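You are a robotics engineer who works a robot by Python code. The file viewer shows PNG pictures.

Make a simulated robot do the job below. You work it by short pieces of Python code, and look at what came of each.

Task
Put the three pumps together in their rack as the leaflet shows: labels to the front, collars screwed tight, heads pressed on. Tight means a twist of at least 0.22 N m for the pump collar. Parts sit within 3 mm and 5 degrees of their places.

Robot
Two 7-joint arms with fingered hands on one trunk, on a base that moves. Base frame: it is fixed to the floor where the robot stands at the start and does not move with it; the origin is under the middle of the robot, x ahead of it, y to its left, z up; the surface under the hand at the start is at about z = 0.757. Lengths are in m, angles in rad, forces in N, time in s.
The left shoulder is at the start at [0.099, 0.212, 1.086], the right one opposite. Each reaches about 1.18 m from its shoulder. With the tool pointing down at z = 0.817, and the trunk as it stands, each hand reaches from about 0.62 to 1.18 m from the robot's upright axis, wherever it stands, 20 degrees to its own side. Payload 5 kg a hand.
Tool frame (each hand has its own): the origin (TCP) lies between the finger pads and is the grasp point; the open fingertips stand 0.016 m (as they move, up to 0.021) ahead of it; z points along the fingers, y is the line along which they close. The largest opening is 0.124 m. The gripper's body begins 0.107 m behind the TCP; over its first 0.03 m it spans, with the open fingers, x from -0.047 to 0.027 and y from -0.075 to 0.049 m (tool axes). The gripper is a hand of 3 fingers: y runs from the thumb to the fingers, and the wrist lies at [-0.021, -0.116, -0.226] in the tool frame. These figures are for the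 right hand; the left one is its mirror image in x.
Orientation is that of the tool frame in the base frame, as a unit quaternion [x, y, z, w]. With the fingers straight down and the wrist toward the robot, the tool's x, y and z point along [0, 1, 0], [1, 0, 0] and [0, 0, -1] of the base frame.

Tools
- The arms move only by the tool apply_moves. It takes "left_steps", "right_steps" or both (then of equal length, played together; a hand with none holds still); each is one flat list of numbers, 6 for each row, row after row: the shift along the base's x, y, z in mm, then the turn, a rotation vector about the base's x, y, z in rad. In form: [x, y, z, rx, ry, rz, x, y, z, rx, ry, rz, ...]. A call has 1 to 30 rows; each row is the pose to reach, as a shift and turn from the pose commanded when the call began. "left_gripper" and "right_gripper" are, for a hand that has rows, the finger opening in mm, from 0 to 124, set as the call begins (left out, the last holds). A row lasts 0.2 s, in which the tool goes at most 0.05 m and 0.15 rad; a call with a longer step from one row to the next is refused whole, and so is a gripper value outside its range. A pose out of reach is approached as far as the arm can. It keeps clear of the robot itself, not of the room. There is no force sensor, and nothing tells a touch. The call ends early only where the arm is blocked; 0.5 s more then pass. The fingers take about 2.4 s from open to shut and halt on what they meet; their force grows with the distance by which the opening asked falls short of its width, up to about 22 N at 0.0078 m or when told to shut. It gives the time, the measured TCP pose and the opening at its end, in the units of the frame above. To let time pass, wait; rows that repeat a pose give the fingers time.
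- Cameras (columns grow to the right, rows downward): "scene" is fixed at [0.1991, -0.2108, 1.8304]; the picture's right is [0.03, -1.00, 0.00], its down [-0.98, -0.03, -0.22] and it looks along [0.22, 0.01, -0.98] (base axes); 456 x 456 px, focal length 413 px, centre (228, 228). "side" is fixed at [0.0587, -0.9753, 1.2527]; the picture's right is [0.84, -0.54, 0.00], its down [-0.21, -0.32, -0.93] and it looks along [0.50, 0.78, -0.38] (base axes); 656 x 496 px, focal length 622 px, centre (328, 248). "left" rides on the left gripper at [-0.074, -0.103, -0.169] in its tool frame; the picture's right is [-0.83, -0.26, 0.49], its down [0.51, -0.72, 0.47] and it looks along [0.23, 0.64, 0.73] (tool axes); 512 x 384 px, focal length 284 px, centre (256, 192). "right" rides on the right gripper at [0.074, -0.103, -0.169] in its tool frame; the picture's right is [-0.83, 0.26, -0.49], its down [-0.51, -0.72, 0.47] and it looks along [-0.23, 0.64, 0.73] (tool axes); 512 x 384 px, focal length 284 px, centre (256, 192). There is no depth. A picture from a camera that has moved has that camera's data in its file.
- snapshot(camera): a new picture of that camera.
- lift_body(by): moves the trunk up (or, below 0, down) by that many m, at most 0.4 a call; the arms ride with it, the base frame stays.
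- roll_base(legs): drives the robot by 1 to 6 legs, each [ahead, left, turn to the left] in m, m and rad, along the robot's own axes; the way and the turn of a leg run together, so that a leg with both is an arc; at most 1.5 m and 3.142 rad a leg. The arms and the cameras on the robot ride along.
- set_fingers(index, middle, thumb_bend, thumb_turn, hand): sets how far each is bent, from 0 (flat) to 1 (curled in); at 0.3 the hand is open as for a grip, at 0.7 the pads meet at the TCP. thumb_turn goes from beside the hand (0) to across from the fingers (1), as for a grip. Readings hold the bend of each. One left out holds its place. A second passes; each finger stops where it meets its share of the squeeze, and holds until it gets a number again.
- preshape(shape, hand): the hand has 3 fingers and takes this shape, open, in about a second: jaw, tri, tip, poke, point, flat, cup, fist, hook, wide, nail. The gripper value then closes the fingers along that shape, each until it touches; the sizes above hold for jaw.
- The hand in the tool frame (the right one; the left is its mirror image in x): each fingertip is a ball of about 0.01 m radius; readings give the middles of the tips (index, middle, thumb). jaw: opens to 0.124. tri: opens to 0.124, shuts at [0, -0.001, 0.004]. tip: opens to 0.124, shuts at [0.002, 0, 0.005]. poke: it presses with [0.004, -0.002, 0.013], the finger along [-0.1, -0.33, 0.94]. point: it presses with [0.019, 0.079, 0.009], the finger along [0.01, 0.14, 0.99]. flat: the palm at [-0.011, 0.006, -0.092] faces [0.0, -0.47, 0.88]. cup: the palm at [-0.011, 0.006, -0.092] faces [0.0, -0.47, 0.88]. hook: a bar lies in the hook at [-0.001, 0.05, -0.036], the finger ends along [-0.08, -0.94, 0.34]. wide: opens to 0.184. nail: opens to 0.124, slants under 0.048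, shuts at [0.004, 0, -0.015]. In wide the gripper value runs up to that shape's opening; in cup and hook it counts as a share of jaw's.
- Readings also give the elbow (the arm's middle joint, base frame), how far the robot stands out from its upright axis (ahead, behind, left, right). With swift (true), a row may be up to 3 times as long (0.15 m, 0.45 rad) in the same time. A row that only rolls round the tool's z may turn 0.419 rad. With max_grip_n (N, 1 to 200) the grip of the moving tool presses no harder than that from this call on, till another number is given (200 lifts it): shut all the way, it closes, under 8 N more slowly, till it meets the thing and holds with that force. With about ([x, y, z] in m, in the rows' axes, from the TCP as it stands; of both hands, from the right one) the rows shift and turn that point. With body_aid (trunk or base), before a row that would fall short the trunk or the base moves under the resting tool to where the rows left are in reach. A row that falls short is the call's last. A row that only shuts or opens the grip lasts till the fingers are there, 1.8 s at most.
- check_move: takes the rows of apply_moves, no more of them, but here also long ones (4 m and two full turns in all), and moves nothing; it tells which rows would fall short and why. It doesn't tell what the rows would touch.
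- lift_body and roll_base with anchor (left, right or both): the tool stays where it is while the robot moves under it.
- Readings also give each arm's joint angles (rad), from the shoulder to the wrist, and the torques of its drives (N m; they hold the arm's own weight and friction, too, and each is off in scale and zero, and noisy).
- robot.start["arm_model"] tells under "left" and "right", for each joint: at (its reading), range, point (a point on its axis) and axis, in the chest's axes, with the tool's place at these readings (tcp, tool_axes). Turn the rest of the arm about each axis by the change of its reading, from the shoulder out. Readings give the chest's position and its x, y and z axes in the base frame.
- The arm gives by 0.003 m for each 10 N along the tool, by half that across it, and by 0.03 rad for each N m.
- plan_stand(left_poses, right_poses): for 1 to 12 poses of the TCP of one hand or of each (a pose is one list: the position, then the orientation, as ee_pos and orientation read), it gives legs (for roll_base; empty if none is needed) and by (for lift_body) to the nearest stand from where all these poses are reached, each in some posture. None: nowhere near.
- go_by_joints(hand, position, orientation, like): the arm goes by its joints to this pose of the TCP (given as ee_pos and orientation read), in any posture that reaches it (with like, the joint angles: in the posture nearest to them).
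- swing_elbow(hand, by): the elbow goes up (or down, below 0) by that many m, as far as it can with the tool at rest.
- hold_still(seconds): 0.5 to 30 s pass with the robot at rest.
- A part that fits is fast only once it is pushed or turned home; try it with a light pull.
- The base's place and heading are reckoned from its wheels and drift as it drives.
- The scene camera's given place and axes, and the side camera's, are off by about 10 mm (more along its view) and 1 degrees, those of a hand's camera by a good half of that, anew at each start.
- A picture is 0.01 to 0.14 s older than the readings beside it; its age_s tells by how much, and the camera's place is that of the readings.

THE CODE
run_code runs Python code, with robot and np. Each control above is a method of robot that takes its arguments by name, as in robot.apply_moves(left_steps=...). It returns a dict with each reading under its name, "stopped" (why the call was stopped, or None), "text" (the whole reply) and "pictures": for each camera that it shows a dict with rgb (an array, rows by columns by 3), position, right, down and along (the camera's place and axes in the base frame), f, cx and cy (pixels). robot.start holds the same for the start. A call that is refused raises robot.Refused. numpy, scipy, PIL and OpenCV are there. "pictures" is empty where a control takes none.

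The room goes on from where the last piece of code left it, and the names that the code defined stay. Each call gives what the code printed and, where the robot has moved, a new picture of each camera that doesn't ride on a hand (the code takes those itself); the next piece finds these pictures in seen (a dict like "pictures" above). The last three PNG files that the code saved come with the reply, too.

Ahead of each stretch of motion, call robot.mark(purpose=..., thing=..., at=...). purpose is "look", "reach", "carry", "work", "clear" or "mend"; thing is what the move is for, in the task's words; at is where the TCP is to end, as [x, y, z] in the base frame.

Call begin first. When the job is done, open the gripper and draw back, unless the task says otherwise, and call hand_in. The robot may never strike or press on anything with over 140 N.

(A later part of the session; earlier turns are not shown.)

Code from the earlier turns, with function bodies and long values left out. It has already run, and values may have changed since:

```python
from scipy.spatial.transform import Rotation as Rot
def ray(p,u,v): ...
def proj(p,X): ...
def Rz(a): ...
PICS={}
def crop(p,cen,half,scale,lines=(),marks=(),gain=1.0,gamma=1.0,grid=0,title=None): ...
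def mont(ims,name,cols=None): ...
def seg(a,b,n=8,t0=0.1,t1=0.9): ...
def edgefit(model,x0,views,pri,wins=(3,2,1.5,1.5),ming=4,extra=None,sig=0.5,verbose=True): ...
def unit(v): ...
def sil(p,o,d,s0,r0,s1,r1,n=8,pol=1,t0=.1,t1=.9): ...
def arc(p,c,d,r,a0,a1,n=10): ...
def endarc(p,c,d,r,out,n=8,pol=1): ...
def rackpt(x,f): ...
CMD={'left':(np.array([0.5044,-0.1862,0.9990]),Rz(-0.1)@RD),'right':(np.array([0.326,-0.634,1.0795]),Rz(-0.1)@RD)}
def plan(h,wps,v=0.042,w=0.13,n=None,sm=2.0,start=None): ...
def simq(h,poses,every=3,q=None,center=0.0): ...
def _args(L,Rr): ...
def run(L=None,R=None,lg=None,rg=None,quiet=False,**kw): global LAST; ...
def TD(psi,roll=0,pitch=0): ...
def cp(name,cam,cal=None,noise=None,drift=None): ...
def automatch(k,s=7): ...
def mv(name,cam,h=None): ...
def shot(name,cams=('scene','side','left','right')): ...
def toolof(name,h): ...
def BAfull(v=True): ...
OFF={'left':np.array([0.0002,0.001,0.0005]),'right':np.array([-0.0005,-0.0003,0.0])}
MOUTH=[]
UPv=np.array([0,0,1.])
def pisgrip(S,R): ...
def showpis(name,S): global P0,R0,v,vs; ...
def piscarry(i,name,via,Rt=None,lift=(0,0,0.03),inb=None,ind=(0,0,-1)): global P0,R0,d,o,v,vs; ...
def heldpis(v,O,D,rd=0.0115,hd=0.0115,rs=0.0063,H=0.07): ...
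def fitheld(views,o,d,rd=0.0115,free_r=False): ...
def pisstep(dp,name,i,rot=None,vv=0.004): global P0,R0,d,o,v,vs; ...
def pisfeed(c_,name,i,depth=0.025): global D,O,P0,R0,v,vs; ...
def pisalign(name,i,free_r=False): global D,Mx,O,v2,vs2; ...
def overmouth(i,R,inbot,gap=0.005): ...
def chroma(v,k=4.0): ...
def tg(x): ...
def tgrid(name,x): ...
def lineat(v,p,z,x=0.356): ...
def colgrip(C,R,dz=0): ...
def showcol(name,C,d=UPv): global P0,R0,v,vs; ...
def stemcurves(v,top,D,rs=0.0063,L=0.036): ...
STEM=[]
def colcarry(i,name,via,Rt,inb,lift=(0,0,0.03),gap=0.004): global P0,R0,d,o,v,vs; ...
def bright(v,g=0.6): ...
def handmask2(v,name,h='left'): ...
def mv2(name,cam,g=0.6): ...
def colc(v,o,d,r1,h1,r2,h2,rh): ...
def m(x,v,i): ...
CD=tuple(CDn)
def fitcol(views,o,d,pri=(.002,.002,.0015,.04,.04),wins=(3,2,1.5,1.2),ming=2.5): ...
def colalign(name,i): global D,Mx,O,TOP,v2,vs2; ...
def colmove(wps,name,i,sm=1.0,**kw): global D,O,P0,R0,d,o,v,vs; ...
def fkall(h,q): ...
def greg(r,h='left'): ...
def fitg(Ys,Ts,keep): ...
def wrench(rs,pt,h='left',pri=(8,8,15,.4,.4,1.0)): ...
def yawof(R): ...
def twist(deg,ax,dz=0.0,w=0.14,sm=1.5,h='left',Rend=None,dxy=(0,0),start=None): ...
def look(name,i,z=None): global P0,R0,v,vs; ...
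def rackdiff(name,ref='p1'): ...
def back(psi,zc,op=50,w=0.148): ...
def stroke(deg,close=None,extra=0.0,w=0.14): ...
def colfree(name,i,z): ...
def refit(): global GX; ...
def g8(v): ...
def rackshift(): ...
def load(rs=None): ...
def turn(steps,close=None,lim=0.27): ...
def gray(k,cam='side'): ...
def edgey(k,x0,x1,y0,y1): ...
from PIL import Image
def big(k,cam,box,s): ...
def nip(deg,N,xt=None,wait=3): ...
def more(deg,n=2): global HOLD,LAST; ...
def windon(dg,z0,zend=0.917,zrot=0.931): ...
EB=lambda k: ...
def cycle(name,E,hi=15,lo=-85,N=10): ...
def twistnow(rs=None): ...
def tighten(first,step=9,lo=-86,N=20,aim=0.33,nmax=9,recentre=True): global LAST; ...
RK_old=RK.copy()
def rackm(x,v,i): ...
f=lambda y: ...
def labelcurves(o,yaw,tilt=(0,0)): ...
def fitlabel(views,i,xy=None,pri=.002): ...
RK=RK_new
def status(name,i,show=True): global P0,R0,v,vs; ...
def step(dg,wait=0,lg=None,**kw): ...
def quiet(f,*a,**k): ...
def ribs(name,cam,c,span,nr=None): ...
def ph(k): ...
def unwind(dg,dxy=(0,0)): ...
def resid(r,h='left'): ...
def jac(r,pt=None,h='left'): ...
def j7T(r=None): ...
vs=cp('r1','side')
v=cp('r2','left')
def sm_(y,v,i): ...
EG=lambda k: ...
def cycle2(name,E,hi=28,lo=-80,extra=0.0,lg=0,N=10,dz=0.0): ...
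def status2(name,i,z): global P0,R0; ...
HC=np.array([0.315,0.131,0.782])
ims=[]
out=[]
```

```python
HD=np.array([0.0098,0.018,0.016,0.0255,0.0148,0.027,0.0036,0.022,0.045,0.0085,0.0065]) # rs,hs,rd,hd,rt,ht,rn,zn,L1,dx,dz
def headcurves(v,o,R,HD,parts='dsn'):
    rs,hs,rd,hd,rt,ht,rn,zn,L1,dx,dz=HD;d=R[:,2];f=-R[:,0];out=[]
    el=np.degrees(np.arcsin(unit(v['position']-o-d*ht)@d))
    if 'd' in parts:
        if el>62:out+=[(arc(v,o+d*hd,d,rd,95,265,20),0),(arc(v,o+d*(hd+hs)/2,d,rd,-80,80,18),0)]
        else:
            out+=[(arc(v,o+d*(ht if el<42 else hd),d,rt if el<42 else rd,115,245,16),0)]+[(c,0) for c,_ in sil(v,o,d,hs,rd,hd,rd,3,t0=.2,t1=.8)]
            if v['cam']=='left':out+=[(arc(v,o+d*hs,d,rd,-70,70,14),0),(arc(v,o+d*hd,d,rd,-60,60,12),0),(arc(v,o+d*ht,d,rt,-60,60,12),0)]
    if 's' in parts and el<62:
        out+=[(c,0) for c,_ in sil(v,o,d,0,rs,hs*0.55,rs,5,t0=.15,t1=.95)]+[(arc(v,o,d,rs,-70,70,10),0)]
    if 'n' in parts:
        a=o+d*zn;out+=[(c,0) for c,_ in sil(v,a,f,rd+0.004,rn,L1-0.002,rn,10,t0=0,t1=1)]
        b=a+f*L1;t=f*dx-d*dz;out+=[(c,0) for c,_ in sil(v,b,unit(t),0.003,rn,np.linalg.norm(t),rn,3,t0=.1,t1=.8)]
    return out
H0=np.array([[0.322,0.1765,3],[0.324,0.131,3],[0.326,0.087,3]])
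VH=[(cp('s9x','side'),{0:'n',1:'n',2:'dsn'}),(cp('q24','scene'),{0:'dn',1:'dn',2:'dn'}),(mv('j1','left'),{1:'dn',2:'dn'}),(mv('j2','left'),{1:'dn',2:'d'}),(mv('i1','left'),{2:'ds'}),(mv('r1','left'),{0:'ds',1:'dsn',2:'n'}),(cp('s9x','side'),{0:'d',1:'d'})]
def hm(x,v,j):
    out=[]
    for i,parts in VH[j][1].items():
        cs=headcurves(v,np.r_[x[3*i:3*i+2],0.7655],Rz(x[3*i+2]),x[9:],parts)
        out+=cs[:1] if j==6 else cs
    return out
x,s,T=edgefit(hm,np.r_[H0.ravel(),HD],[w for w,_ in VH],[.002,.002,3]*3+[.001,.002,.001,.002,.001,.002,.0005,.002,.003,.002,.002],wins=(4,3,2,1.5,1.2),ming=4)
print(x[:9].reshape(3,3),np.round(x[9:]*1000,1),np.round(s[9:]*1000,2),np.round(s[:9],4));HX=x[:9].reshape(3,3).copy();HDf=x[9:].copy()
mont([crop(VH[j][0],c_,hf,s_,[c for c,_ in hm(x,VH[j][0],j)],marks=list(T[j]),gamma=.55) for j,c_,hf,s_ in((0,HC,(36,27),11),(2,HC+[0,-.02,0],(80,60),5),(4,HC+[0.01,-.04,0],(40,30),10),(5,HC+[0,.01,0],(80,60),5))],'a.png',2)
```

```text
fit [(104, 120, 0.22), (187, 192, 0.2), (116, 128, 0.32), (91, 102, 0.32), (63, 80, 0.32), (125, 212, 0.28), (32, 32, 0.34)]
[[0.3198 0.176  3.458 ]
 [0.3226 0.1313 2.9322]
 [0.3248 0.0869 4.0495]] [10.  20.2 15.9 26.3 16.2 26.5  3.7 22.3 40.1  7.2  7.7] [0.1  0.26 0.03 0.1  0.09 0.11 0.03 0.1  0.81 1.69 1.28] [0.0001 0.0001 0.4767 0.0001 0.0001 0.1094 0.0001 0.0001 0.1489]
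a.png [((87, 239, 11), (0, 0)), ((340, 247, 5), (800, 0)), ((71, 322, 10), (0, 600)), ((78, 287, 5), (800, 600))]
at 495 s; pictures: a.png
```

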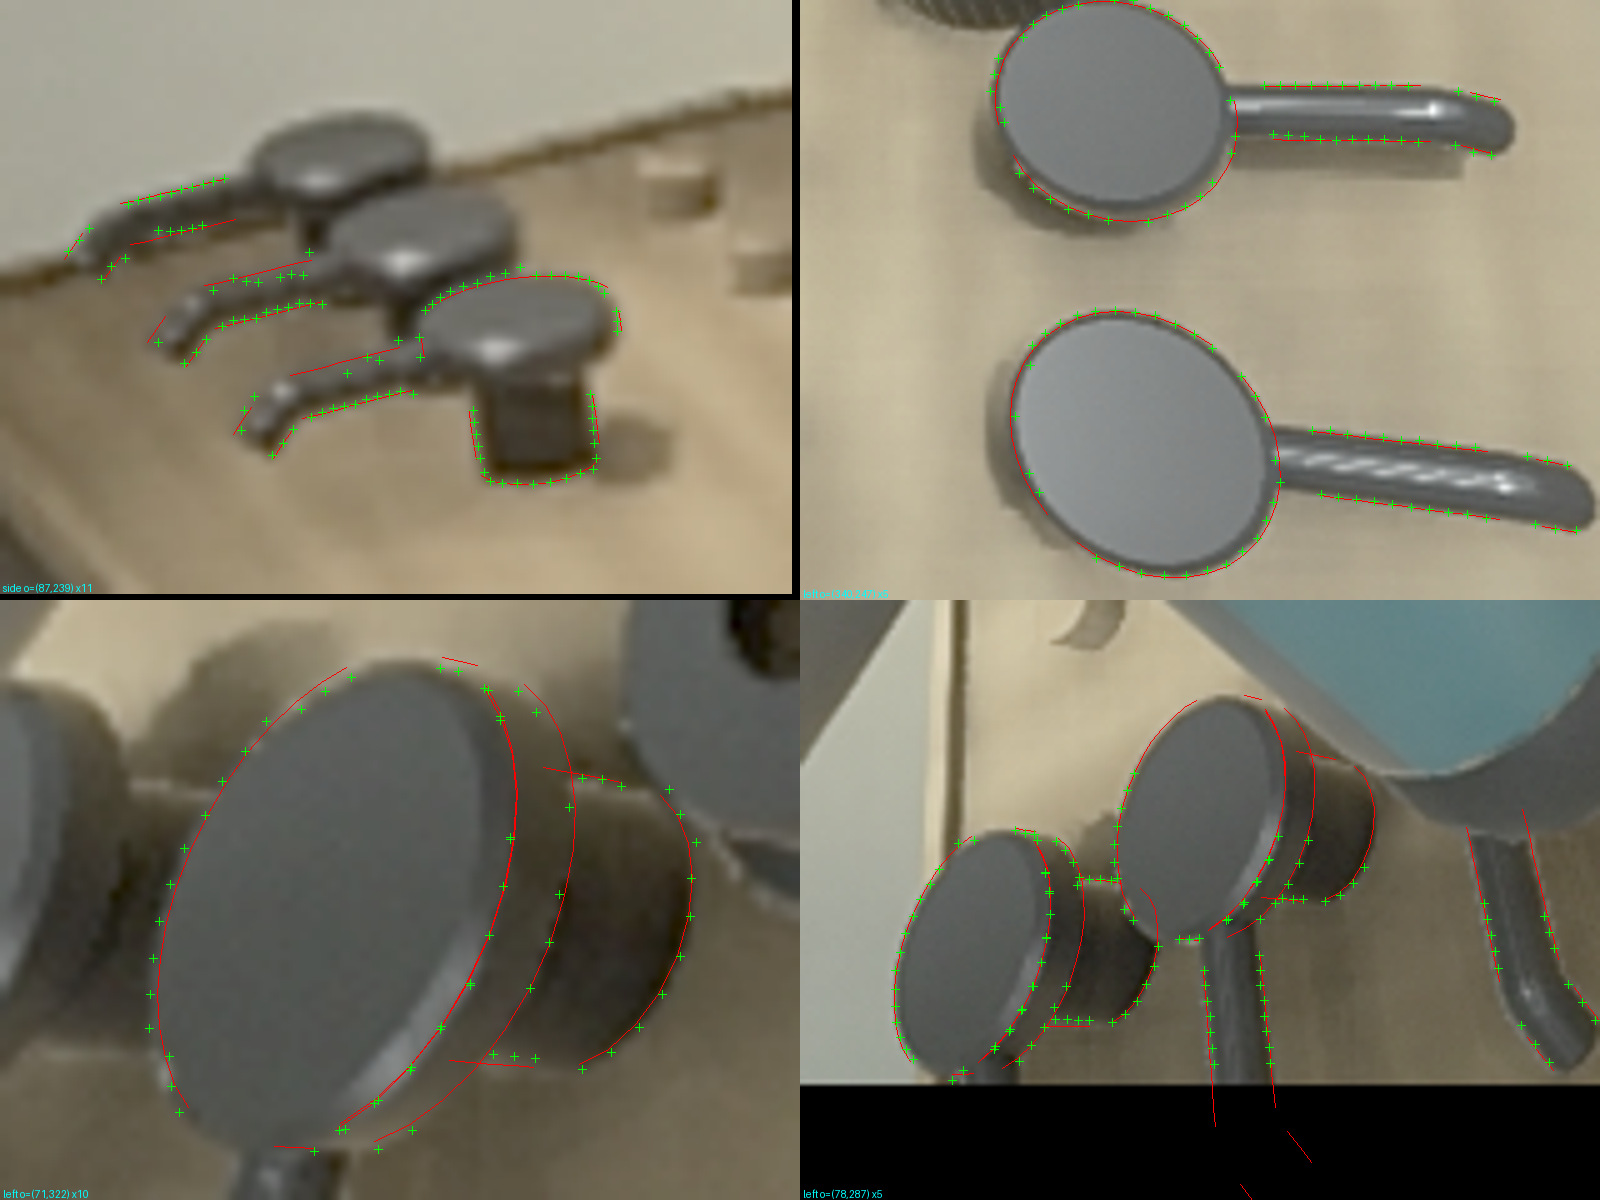

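```python
HD=np.array([0.0097,0.0200,0.0159,0.0260,0.0144,0.0275,0.0036,0.0223,0.040,0.007,0.0075])
x,s,T=edgefit(hm,np.r_[HX.ravel(),HD],[w for w,_ in VH],[.002,.002,3]*3+[.0005,.001,.0005,.0005,.0002,.0005,.0003,.001,.002,.001,.001],wins=(1.5,1.2,1.0),ming=4)
print(x[:9].reshape(3,3),np.round(x[9:]*1000,1));HX=x[:9].reshape(3,3).copy();HDf=x[9:].copy()
INH=np.array([0.0035,-0.001,0.0275])   # sleeve bottom in the tool frame
def headgrip(i,R):return np.r_[HX[i,:2],0.7655]-R@INH-OFF['left']
p0,R_=CMD['left'];Rg=TD(-49)
for i in(2,1,0):
    g=headgrip(i,Rg);print(i,g)
    PL=plan('left',[(p0+[0,0,0.082],None,0.032),((0.39,-0.13,1.008),Rg,0.046),(g+[0.006,-0.03,0.11],Rg,0.046),(g+[0,0,0.035],Rg,0.04),(g+[0,0,0.022],Rg,0.016)],sm=1.5)
    print(len(PL));simq('left',PL,4)
```

```text
fit [(101, 120, 0.17), (186, 192, 0.21), (112, 128, 0.31), (92, 102, 0.3), (57, 80, 0.29), (117, 212, 0.2), (32, 32, 0.18)]
[[0.3196 0.1763 3.9708]
 [0.3228 0.1314 3.0088]
 [0.3249 0.087  4.1105]] [10.1 20.1 15.9 26.2 14.4 27.7  3.7 22.3 39.8  7.1  7.4]
2 [0.3227 0.0832 0.792 ]
14
l 3 [ 0.402 -0.184  1.007] [ 2.2   1.04 -2.05  2.3   1.16 -0.71  0.57] err 0.0 marg 0.22 elb [0.17 0.31 1.36]
l 7 [ 0.357 -0.03   0.95 ] [ 2.21  1.42 -2.19  2.3   1.32 -0.64  0.07] err 0.0 marg 0.22 elb [0.01 0.38 1.31]
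l 11 [0.324 0.077 0.842] [ 2.1   1.56 -2.32  2.14  1.5  -0.47 -0.39] err 0.0 marg 0.25 elb [-0.06  0.39  1.28]
l 13 [0.323 0.083 0.814] [ 2.07  1.53 -2.35  2.1   1.51 -0.4  -0.42] err 0.0 marg 0.21 elb [-0.05  0.39  1.28]
1 [0.3206 0.1276 0.792 ]
15
l 3 [ 0.402 -0.186  1.007] [ 2.2   1.04 -2.05  2.29  1.16 -0.71  0.57] err 0.0 marg 0.22 elb [0.17 0.31 1.36]
l 7 [ 0.361 -0.027  0.96 ] [ 2.23  1.43 -2.18  2.29  1.36 -0.66  0.04] err 0.0 marg 0.22 elb [0.   0.38 1.31]
l 11 [0.324 0.108 0.875] [ 2.17  1.65 -2.27  2.13  1.63 -0.59 -0.54] err 0.0 marg 0.29 elb [-0.1   0.39  1.28]
l 14 [0.321 0.128 0.814] [ 2.1   1.59 -2.36  2.03  1.72 -0.44 -0.68] err 0.0 marg 0.2 elb [-0.08  0.39  1.28]
0 [0.3174 0.1725 0.792 ]
16
l 3 [ 0.402 -0.186  1.007] [ 2.2   1.04 -2.05  2.29  1.16 -0.71  0.57] err 0.0 marg 0.22 elb [0.17 0.3  1.36]
l 7 [ 0.364 -0.025  0.967] [ 2.24  1.43 -2.18  2.29  1.38 -0.67  0.02] err 0.0 marg 0.23 elb [0.   0.38 1.31]
l 11 [0.326 0.131 0.903] [ 2.21  1.7  -2.23  2.11  1.7  -0.69 -0.61] err 0.0 marg 0.34 elb [-0.12  0.39  1.27]
l 15 [0.317 0.173 0.814] [ 2.15  1.65 -2.38  1.96  1.87 -0.51 -0.88] err 0.0 marg 0.19 elb [-0.1   0.39  1.27]
at 495 s; pictures: none, as the robot has not moved
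```

```python
p0,R_=CMD['left'];Rg=TD(-49);g=headgrip(2,Rg)
PL=[CMD['left']]*2+plan('left',[(p0+[0,0,0.084],None,0.032),((0.39,-0.13,1.008),Rg,0.046),(g+[0.006,-0.03,0.11],Rg,0.046),(g+[0,0,0.04],Rg,0.04),(g+[0,0,0.024],Rg,0.018)],sm=1.5)
print(np.round([p for p,_ in PL],3))
c=robot.check_move(**_args(PL,None));print(c['text']);assert 'every row' in c['text']
robot.mark(purpose='reach',thing='pump head',at=[float(x) for x in g])
r=run(L=PL,lg=46)
def showhead(name,o,R,cams=('left','side'),file='a.png',extra=()):
    sz={'left':((80,66),6),'side':((40,33),12),'scene':((24,22),18),'right':((60,50),8)}
    mont([crop(cp(name,c_),o+R@np.array([-0.012,0,0.015]),*sz[c_],[c for c,_ in headcurves(cp(name,c_),o,R,HD)]+list(extra),gamma=.55) for c_ in cams],file)
shot('t1',('scene','side','left','right'));automatch(('t1','left'));BAfull(None)
P0,R0=toolof('t1','left');print((P0-CMD['left'][0])*1000,rackshift())
showhead('t1',np.r_[HX[2,:2],0.7655],Rz(HX[2,2]))
```

```text
[[ 0.407 -0.209  0.926]
 [ 0.407 -0.209  0.926]
 [ 0.407 -0.209  0.936]
 [ 0.407 -0.209  0.963]
 [ 0.407 -0.208  0.993]
 [ 0.402 -0.186  1.008]
 [ 0.393 -0.145  1.007]
 [ 0.382 -0.106  0.994]
 [ 0.37  -0.069  0.973]
 [ 0.357 -0.032  0.951]
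 [ 0.345  0.005  0.93 ]
 [ 0.333  0.04   0.908]
 [ 0.327  0.063  0.878]
 [ 0.324  0.077  0.844]
 [ 0.323  0.083  0.822]
 [ 0.323  0.083  0.816]]
every row is in reach
left fingertips at the last pose, as now bent (base frame): [[0.334, 0.057, 0.812], [0.35, 0.075, 0.813], [0.306, 0.106, 0.814]]
left t 499.3 pos [0.3216 0.083  0.8168] dev mm [-1.1 -0.2  0.8] mrad [ 1. -2. -2.] w 0.0455 q [1.95, 1.534, -2.236, 2.094, 1.518, -0.4, -0.44] elb [-0.052, 0.3865, 1.283]
   tips [[-0.0079, 0.0334, 0.0055], [0.0156, 0.0324, 0.0039], [0.0007, -0.0333, 0.0043]] bend [0.55, 0.56, 0.56, 1.0] tq [17.07, 0.95, 13.93, 9.49, -0.03, 0.65, -0.06]
('t1', 'left') table (5, array([-1. , -1.4])) leaflet (4, array([-0.1, -1.9]))
[ 0.5929 -0.095   0.7947] [ 0.02 -0.02  0.05  0.03]
a.png [((209, 203, 6), (0, 0)), ((89, 242, 12), (960, 0))]
at 499 s; pictures: scene, side, a.png
```

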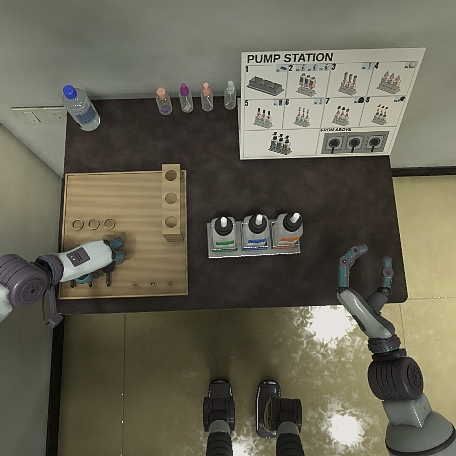

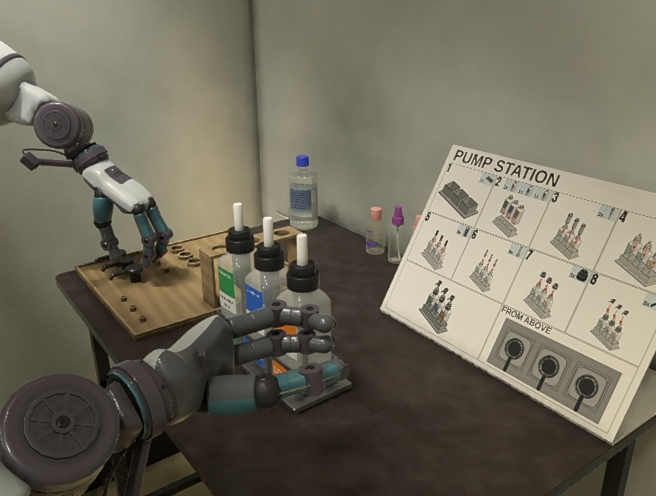

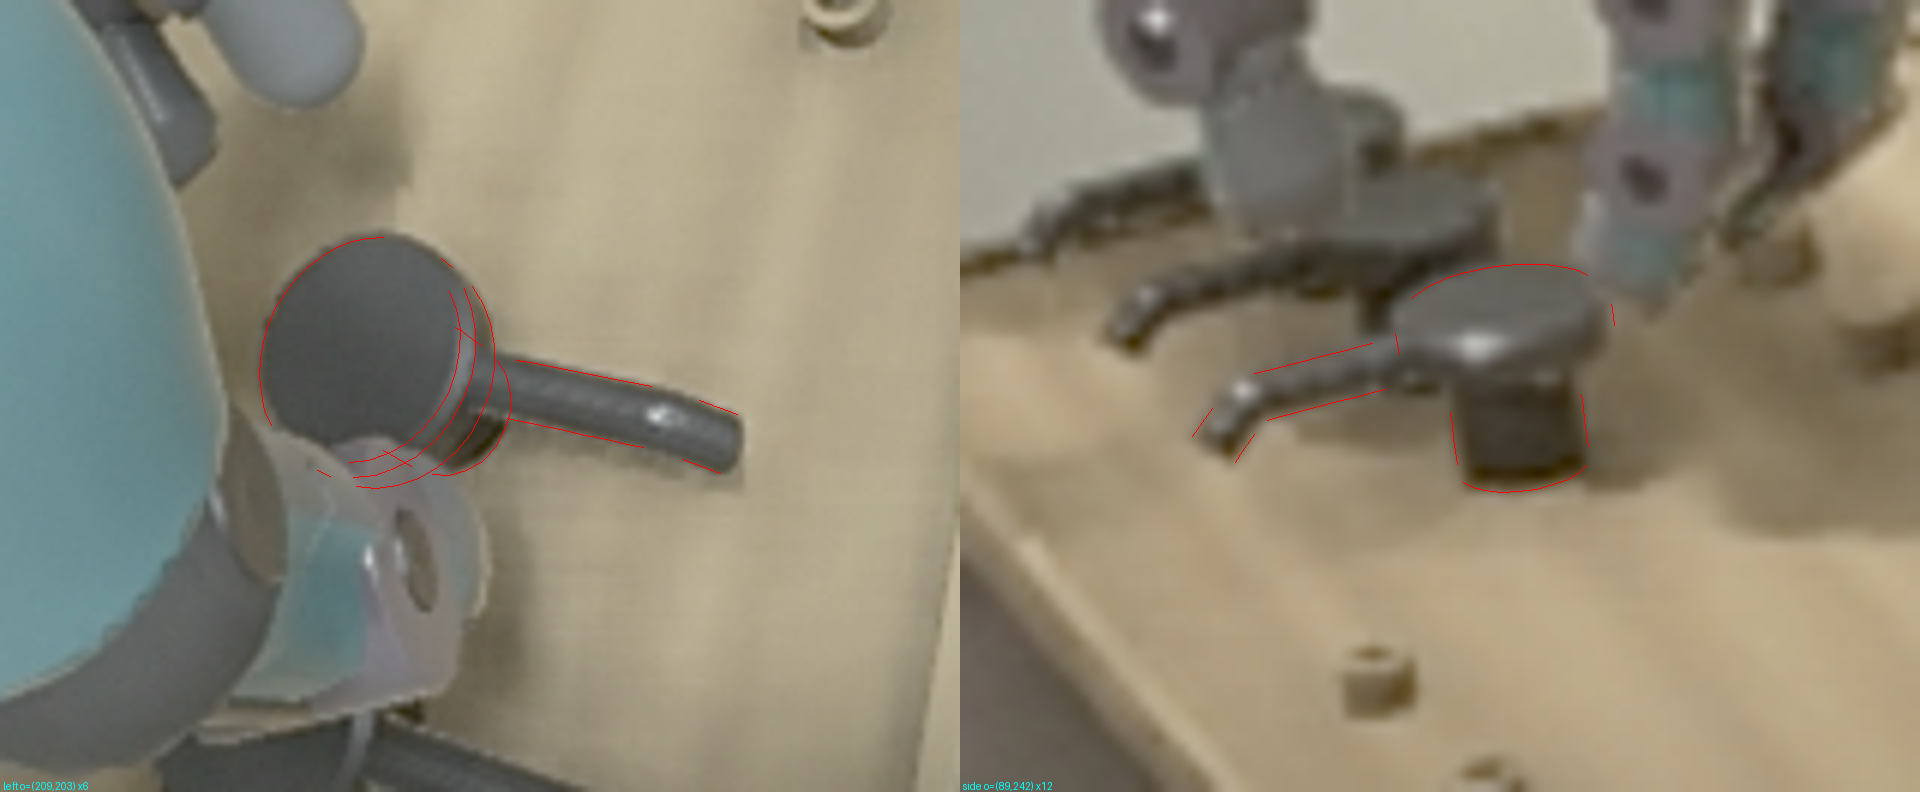

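```python
def fithead(views,o,R,pri=(.002,.002,.0015,.03,.03,.05),wins=(3,2,1.5,1.2),parts='dsn',ming=3):
    def un(x):return o+x[:3],Rot.from_rotvec(x[3:]).as_matrix()@R
    x,s,T=edgefit(lambda x,v,i:headcurves(v,*un(x),HD,parts),np.zeros(6),views,pri,wins=wins,ming=ming)
    print('d',np.round(x*1000,1),'+-',np.round(s*1000,2));return (*un(x),T)
HD=np.array([0.0098,0.0201,0.0159,0.0262,0.0144,0.0277,0.0036,0.0223,0.040,0.007,0.0075])
o,Rh,T=fithead([mv2('t1','left',.8)],np.r_[HX[2,:2],0.7655],Rz(HX[2,2]),pri=(.002,.002,.0003,0,0,.05))
rel=R0.T@(o-P0);print('in tool',rel,'yaw',np.degrees(np.arctan2(Rh[1,0],Rh[0,0])))
g2=CMD['left'][0]+R0@(rel-INH);print((g2-g)*1000)
r=run(L=[CMD['left']]+plan('left',[(g2,Rg,0.013)],sm=1.0),lg=32,quiet=True)
shot('t2',('side','left'));automatch(('t2','left'));BAfull(None);P0,R0=toolof('t2','left');print((P0-CMD['left'][0])*1000,r['left_fingertips'])
o,Rh,T=fithead([mv2('t2','left',.8)],o,Rh,pri=(.002,.002,.0003,0,0,.05));print('in tool',R0.T@(o-P0))
showhead('t2',o,Rh)
```

```text
fit [(72, 106, 0.14)]
d [  0.4  -0.6  -0.    0.    0.  -13.6] +- [0.18 0.13 0.29 0.   0.   4.05]
in tool [ 0.0036 -0.0012  0.0513] yaw 3.329154852630954
[-0.064   0.2276  0.1885]
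('t2', 'left') table (3, array([-0.6, -0.8])) leaflet (1, array([ 1.2, -1.5]))
[-0.4713  0.2428  1.0805] [[-0.0088, 0.026, 0.0049], [0.0159, 0.0262, 0.0045], [-0.0002, -0.0267, 0.0029]]
fit [(53, 106, 0.18)]
d [-0.3 -0.6  0.   0.   0.  -9.4] +- [0.22 0.18 0.3  0.   0.   5.21]
in tool [0.0034 0.0002 0.0277]
a.png [((195, 191, 6), (0, 0)), ((89, 242, 12), (960, 0))]
at 501 s; pictures: scene, side, a.png
```

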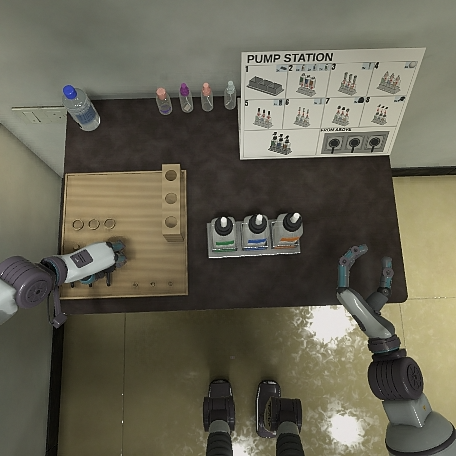

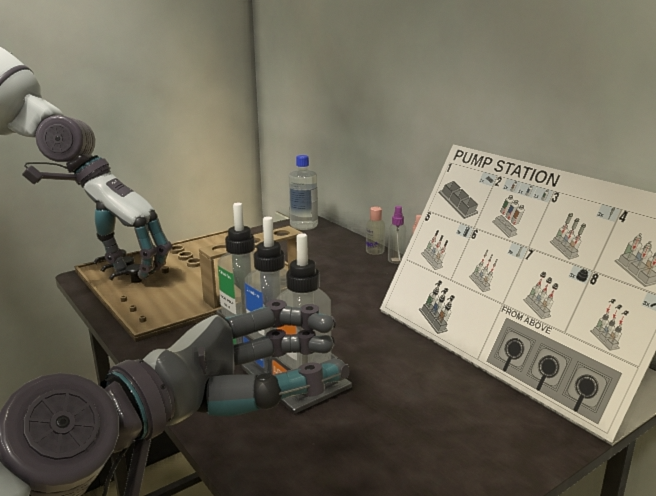

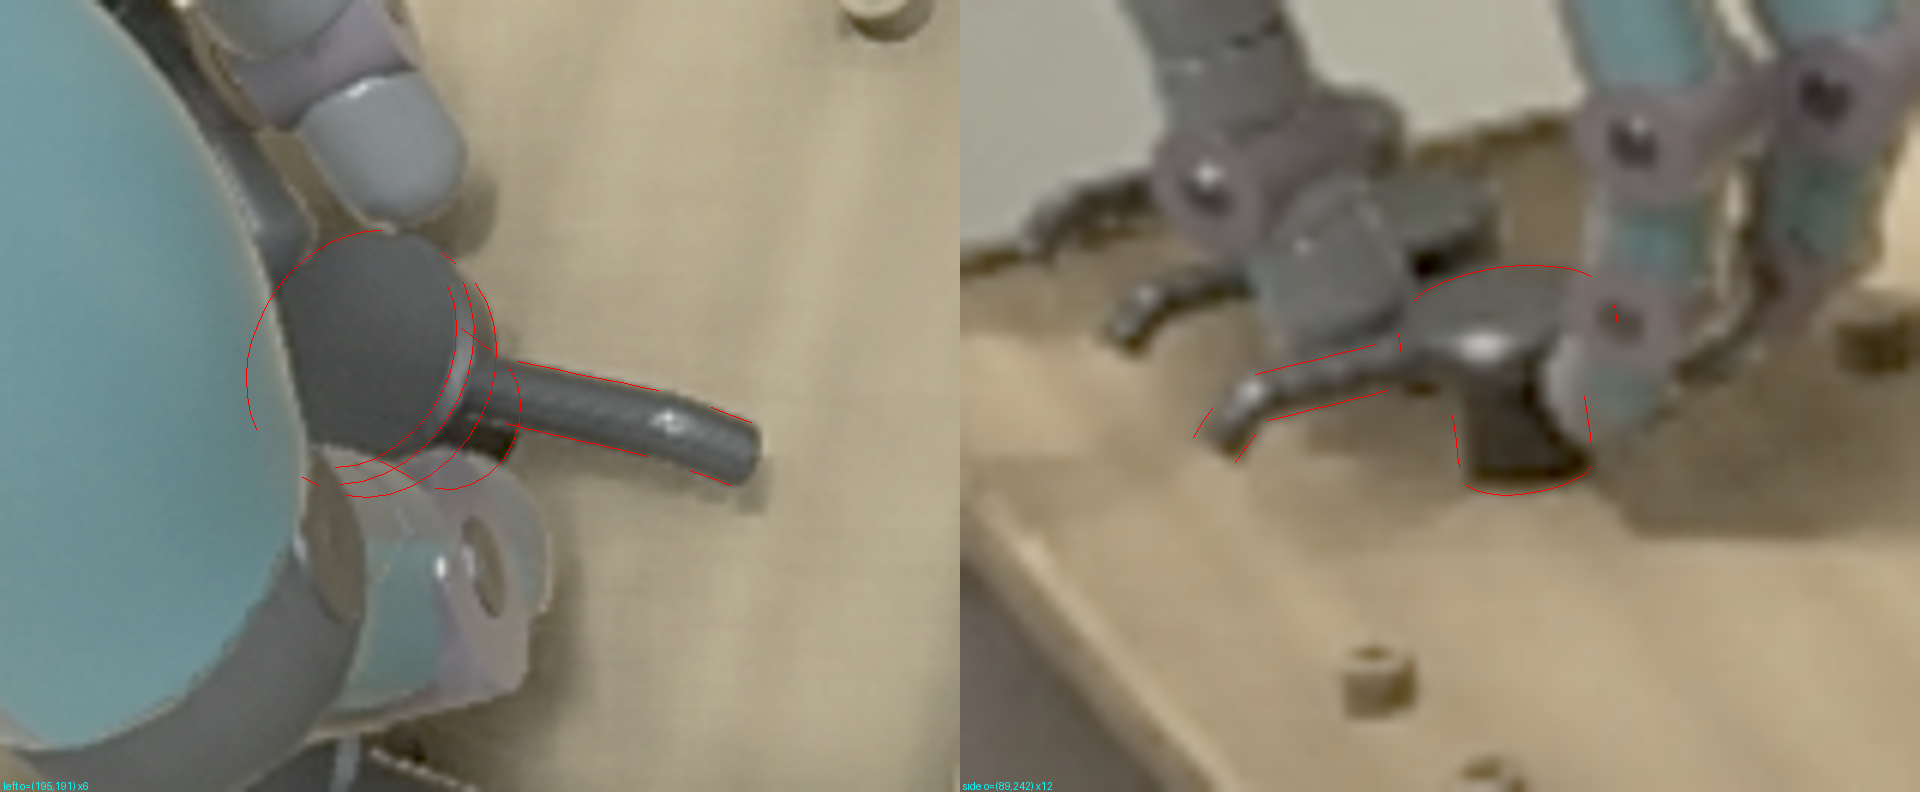

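```python
r=run(L=[CMD['left']]*3,lg=16,max_grip_n=9)
shot('t3',('side','left'));automatch(('t3','left'));BAfull(None);P0,R0=toolof('t3','left');print((P0-CMD['left'][0])*1000)
o,Rh,T=fithead([mv2('t3','left',.8)],o,Rh,pri=(.002,.002,.0007,.02,.02,.05));print('in tool',R0.T@(o-P0),R0.T@Rh[:,2],'yaw',np.degrees(np.arctan2(Rh[1,0],Rh[0,0])))
showhead('t3',o,Rh)
```

```text
left t 502.6 pos [0.3219 0.0836 0.7932] dev mm [-0.7  0.2  1. ] mrad [ 1. -2. -1.] w 0.0255 q [1.908, 1.497, -2.248, 2.061, 1.506, -0.34, -0.438] elb [-0.0363, 0.3851, 1.2801]
   tips [[-0.0087, 0.0199, 0.0051], [0.015, 0.0218, 0.0047], [0.0009, -0.0237, 0.0028]] bend [0.64, 0.63, 0.61, 1.0] tq [17.56, 2.26, 13.83, 9.03, -0.06, 0.7, -0.08]
('t3', 'left') table (3, array([-0.6, -0.7])) leaflet (1, array([ 1.2, -1.4]))
[-0.3534  0.2696  0.8272]
fit [(49, 106, 0.14)]
d [  0.4   0.    0.2  -9.5   9.3 -50.1] +- [ 0.55  0.39  0.64 12.84 11.01  5.6 ]
in tool [0.0036 0.0004 0.0273] [ 0.0142  0.0009 -0.9999] yaw -0.07848460226857956
a.png [((194, 192, 6), (0, 0)), ((89, 242, 12), (960, 0))]
at 503 s; pictures: scene, side, a.png
```

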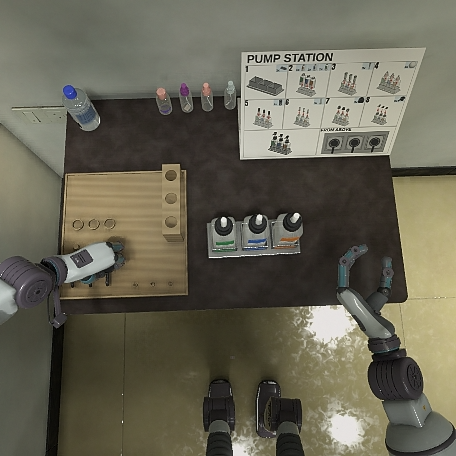

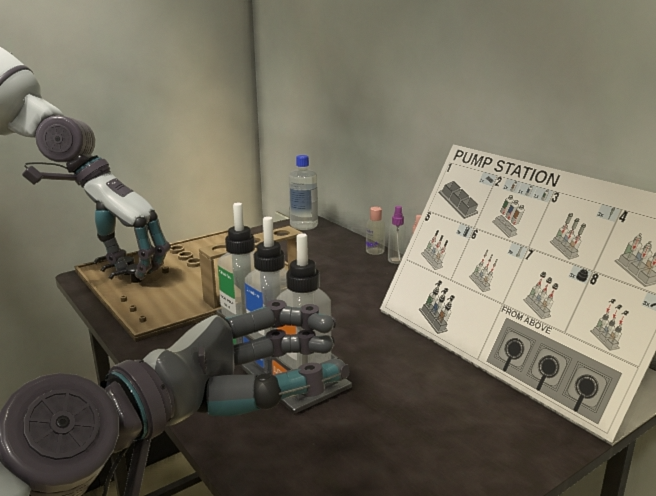

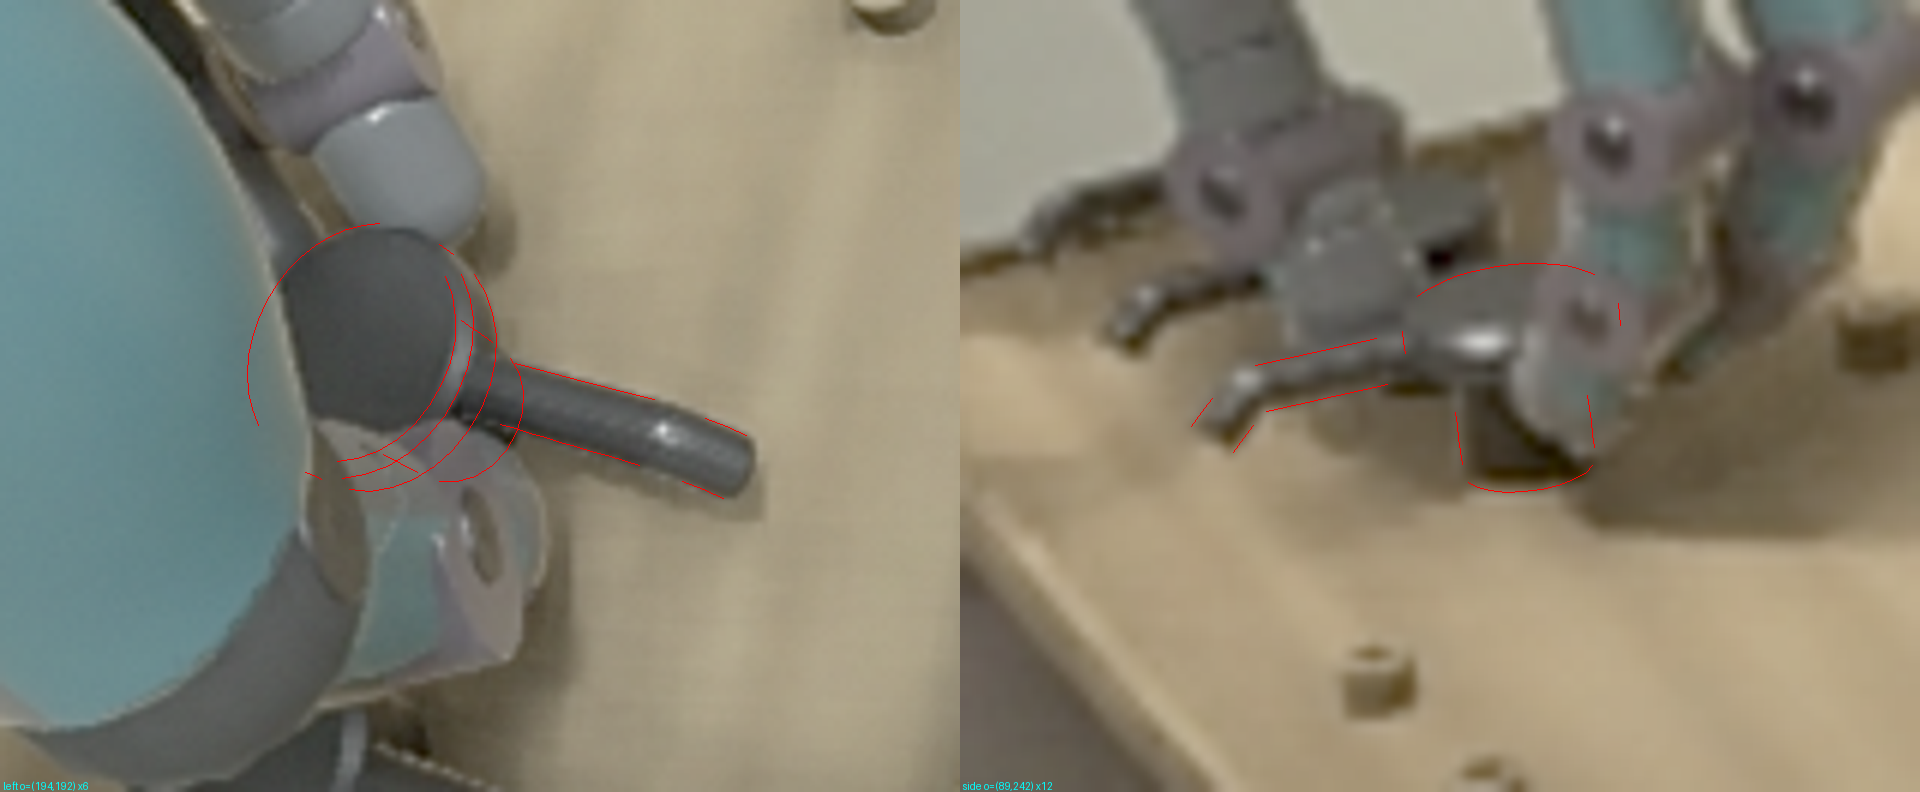

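```python
inO=R0.T@(o-P0);inR=R0.T@Rh
ws=cp('t1','side');wc=cp('t1','scene')
def stem2(v,c,top):
    "collar outline and stem above it"
    o=np.r_[c[:2],0.9107];r1,h1,r2,h2,rh=CD;d=unit(top-o)
    if v['cam']=='scene':return [(arc(v,top,d,.0063,90,270,10),0),(arc(v,o,UPv,r1,-75,75,16),0)]
    return [(c_,0) for c_,_ in sil(v,o,d,0.034,.0063,0.066,.0063,12)]+[(endarc(v,top,d,.0060,1,8)[0],0),(arc(v,o,UPv,r1,-70,70,16),0)]
ims=[]
for i in range(3):
    x,s,T=edgefit(lambda x,v,j:stem2(v,x,np.r_[x[2:4],x[4]]),[*MOUTH[i][:2],*MOUTH[i][:2],0.9794],[ws,wc],[.002]*4+[.002],wins=(2,1.5,1.2),ming=4,extra=lambda z:(z[2:4]-z[:2])/0.0006)
    print(i,x,np.round(s*1000,2));STEM[i]=x[2:5].copy();MOUTH[i][:2]=x[:2]
    ims+=[crop(w,x[2:5]-[0,0,.03],hf,s_,[c for c,_ in stem2(w,x,x[2:5])],gamma=.7) for w,hf,s_ in((ws,(25,35),8),(wc,(16,16),17))]
mont(ims,'a.png',4)
def rm(x,v,j):
    y=np.r_[x,RK[3:]];c=[rackpt(y,'rack'+s) for s in('FL','FR','BR','BL')]
    return [(seg(c[0],c[1],40),2)]+[(seg(rackpt(y,a+'FL'),rackpt(y,a+'FR'),10),2) for a in 'gbo']
for k in('t1','t2','r1','q1','p1'):
    x0=RK[:3] if k[0] in 'tr' else RK_old[:3]
    x,s,T=edgefit(rm,x0,[cp(k,'scene')],[.002,.0001,.02],wins=(2,1.5,1.2),ming=4,verbose=False);print(k,x,np.degrees(x[2]))
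```

```text
fit [(38, 48, 0.13), (26, 26, 0.11)]
0 [ 0.4071 -0.2068  0.407  -0.2069  0.9796] [0.26 0.3  0.27 0.38 0.3 ]
fit [(45, 48, 0.15), (26, 26, 0.12)]
1 [ 0.4139 -0.2844  0.4143 -0.2842  0.9796] [0.25 0.29 0.25 0.38 0.29]
fit [(48, 48, 0.14), (26, 26, 0.08)]
2 [ 0.4199 -0.3639  0.4197 -0.3637  0.9796] [0.24 0.27 0.25 0.34 0.29]
a.png [((214, 189, 8), (0, 0)), ((208, 207, 17), (544, 0)), ((244, 204, 8), (1088, 0)), ((243, 205, 17), (1632, 0)), ((277, 223, 8), (0, 560)), ((278, 203, 17), (544, 560))]
t1 [ 0.4136 -0.2848  0.0772] 4.422361977538616
Traceback (most recent call last):
  File "code239", line 19, in <module>
    x,s,T=edgefit(rm,x0,[cp(k,'scene')],[.002,.0001,.02],wins=(2,1.5,1.2),ming=4,verbose=False);print(k,x,np.degrees(x[2]))
                         ~~^^^^^^^^^^^
  File "code21", line 7, in cp
    p=PICS[name][cam]
      ~~~~~~~~~~^^^^^
KeyError: 'scene'
at 503 s; pictures: none, as the robot has not moved
```

```python
for k in('t1','r1','r2','q1','q2','p1'):
    x0=RK[:3] if k[0] in 'tr' else RK_old[:3]
    x,s,T=edgefit(rm,x0,[cp(k,'scene')],[.002,.0001,.02],wins=(2,1.5,1.2),ming=4,verbose=False);print(k,x,np.degrees(x[2]))
for k in('s8x','s4x','q26','q14'):
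    x,s,T=edgefit(rm,RK[:3],[mv(k,'left')],[.002,.0001,.02],wins=(2.5,2,1.5,1.2),ming=4,verbose=False);print(k,x,np.degrees(x[2]))
Image.open('a.png').save('b.png')
```

```text
t1 [ 0.4136 -0.2848  0.0772] 4.422361977538616
r1 [ 0.4135 -0.2848  0.0772] 4.423614047961966
r2 [ 0.4135 -0.2848  0.0772] 4.423416734879581
q1 [ 0.4104 -0.2947  0.0538] 3.085050812709985
q2 [ 0.4104 -0.2947  0.0538] 3.0853626183548624
p1 [ 0.4104 -0.2947  0.0537] 3.076211664223394
s8x [ 0.4134 -0.2848  0.0757] 4.3398207396535184
s4x [ 0.4133 -0.2848  0.0755] 4.32402337021067
q26 [ 0.4134 -0.2848  0.0732] 4.19602812150896
q14 [ 0.4134 -0.2848  0.0756] 4.334100601500694
at 503 s; pictures: none, as the robot has not moved
```

```python
RK[0]=0.4135;RK[2]=np.radians(4.35)
hyaw=lambda R:np.degrees(np.arctan2(R[1,0],R[0,0]))
def headcarry(i,name,via,gap=0.004):
    global v,vs,P0,R0,o,Rh
    psi=yawof(CMD['left'][1])+4.35-hyaw(R0@inR)+(yawof(R0)-yawof(CMD['left'][1]));Rt=TD(psi);print('psi',psi)
    p0=CMD['left'][0];tp=STEM[i]+[0,0,gap]-Rt@inO-OFF['left']
    PL=plan('left',[(p0+[0,0,0.03],None,0.018),*[(p,Rt,0.045) for p in via],(tp+[-0.002,0.012,0.012],Rt,0.045),(tp,Rt,0.014)],sm=1.5)
    print(tp,len(PL));simq('left',PL,4)
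    c=robot.check_move(**_args(PL,None));assert 'every row' in c['text'],c['text']
    robot.mark(purpose='carry',thing='pump head',at=[float(x) for x in tp-[0,0,0.02]])
    r=run(L=PL)
    shot(name,('scene','side','left','right'));automatch((name,'left'));BAfull(None)
    P0,R0=toolof(name,'left');print((P0-CMD['left'][0])*1000)
    o=P0+R0@inO;Rh=R0@inR
    st=lambda w:[(c,(0,255,255)) for c,_ in stem2(w,MOUTH[i],STEM[i])]
    mont([crop(w,o+[-0.008,0,-0.012],hf,s_,[c for c,_ in headcurves(w,o,Rh,HD)]+st(w),gamma=.55) for w,hf,s_ in((cp(name,'left'),(80,75),6),(cp(name,'side'),(42,45),10))],'a.png')
headcarry(2,'t4',[(0.335,0.05,0.90),(0.385,-0.13,1.025)])
```

```text
psi -44.702022439806925
[ 0.4167 -0.3667  1.0098] 17
l 3 [0.332 0.058 0.88 ] [ 2.02  1.57 -2.16  2.2   1.38 -0.53 -0.19] err 0.0 marg 0.31 elb [-0.06  0.39  1.29]
l 7 [ 0.369 -0.071  0.984] [ 2.12  1.35 -2.03  2.34  1.2  -0.72  0.33] err 0.0 marg 0.17 elb [0.04 0.37 1.31]
l 11 [ 0.398 -0.228  1.024] [ 2.12  0.96 -1.93  2.32  1.05 -0.84  0.79] err 0.0 marg 0.19 elb [0.2  0.28 1.35]
l 15 [ 0.416 -0.364  1.013] [ 2.05  0.63 -1.86  2.2   0.96 -0.93  1.03] err 0.0 marg 0.32 elb [0.31 0.16 1.34]
l 16 [ 0.417 -0.367  1.01 ] [ 2.04  0.62 -1.86  2.19  0.95 -0.93  1.03] err 0.0 marg 0.32 elb [0.31 0.16 1.34]
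left t 506.5 pos [ 0.417  -0.3678  1.0124] dev mm [ 0.3 -1.1  2.6] mrad [-4. -2. -0.] w 0.0251 q [1.969, 0.637, -1.777, 2.19, 0.951, -0.981, 0.988] elb [0.3071, 0.1674, 1.3116]
   tips [[-0.0083, 0.0199, 0.0049], [0.0153, 0.0202, 0.0036], [0.0009, -0.0237, 0.0028]] bend [0.64, 0.63, 0.61, 1.0] tq [37.47, 1.84, 16.93, 5.88, -1.21, 0.51, -0.04]
('t4', 'left') table (20, array([ 1.1, -1.4])) leaflet (7, array([ 2.9, -2.8]))
[0.943  1.0652 1.8368]
a.png [((205, 192, 6), (0, 0)), ((255, 197, 10), (960, 0))]
at 506 s; pictures: scene, side, a.png
```

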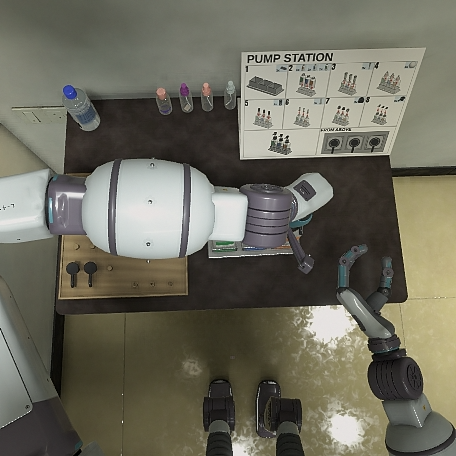

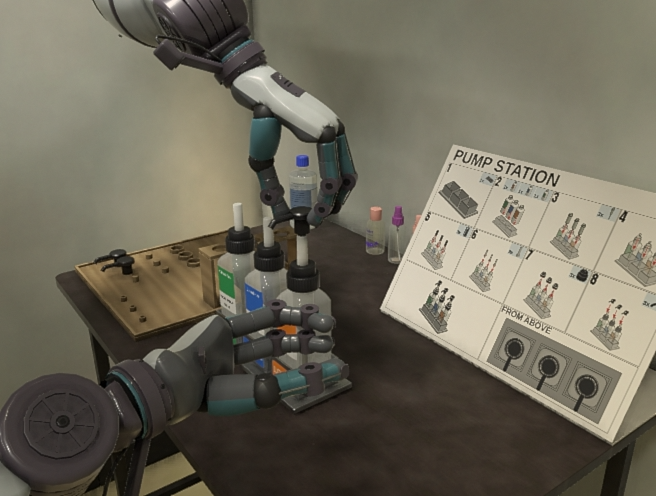

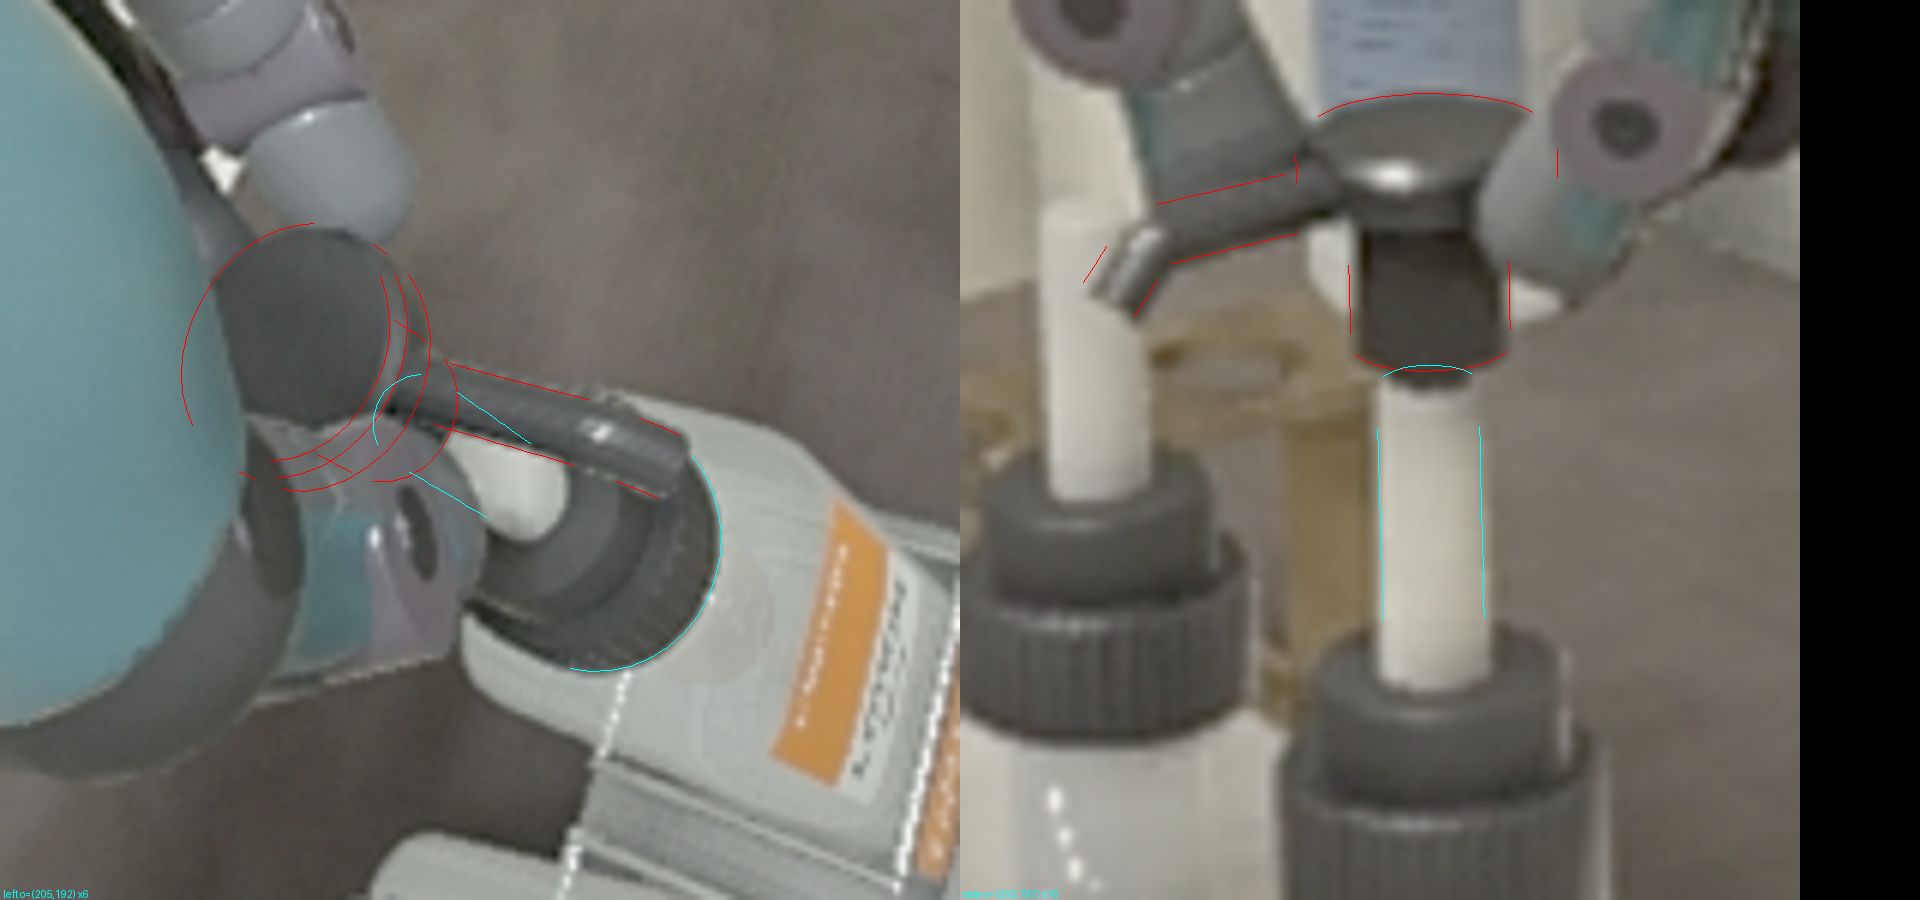

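```python
import inspect
views=[mv2('t4','left',.8),mv2('t4','side',.8)]
o2,Rh2,T=fithead(views,o,Rh)
print(o2,hyaw(Rh2),Rh2[:,2])
def stemfit(views,i):
    def m(x,v,j):return stem2(v,np.r_[x[3:5],0],x[:3])
    x,s,T=edgefit(m,np.r_[STEM[i],MOUTH[i][:2]],views,(.002,.002,.001,.002,.002),wins=(3,2,1.5,1.2),ming=3);print('stem',x,np.round(s*1000,2));return x,T
xs,T2=stemfit(views,2)
print('head-stem',(o2-xs[:3])*1000)
mont([crop(cp('t4',w['cam']),o2+[-0.008,0,-0.012],hf,s_,[c for c,_ in headcurves(w,o2,Rh2,HD)]+[(c,(0,255,255)) for c,_ in stem2(w,np.r_[xs[3:5],0],xs[:3])],gamma=.55) for w,hf,s_ in zip(views,((80,75),(42,45)),(6,10))],'a.png')
mont([crop(cp('t4',w['cam']),o2+[-0.008,0,-0.012],hf,s_,[],gamma=.55) for w,hf,s_ in zip(views,((80,75),(42,45)),(6,10))],'b.png')
```

```text
fit [(46, 106, 0.2), (40, 68, 0.2)]
d [ 0.6  0.6 -0.4  3.9 -6.7 17.3] +- [ 0.15  0.29  0.17 13.58  6.35  5.77]
[ 0.4211 -0.3628  0.984 ] 5.387274845279096 [0.0024 0.0081 1.    ]
fit [(28, 48, 0.12), (47, 48, 0.2)]
stem [ 0.4205 -0.3625  0.9768  0.4201 -0.3635] [0.23 0.24 0.31 0.14 0.17]
head-stem [ 0.6528 -0.3871  7.1913]
a.png [((204, 193, 6), (0, 0)), ((255, 197, 10), (960, 0))]
b.png [((204, 193, 6), (0, 0)), ((255, 197, 10), (960, 0))]
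at 506 s; pictures: a.png, b.png
```

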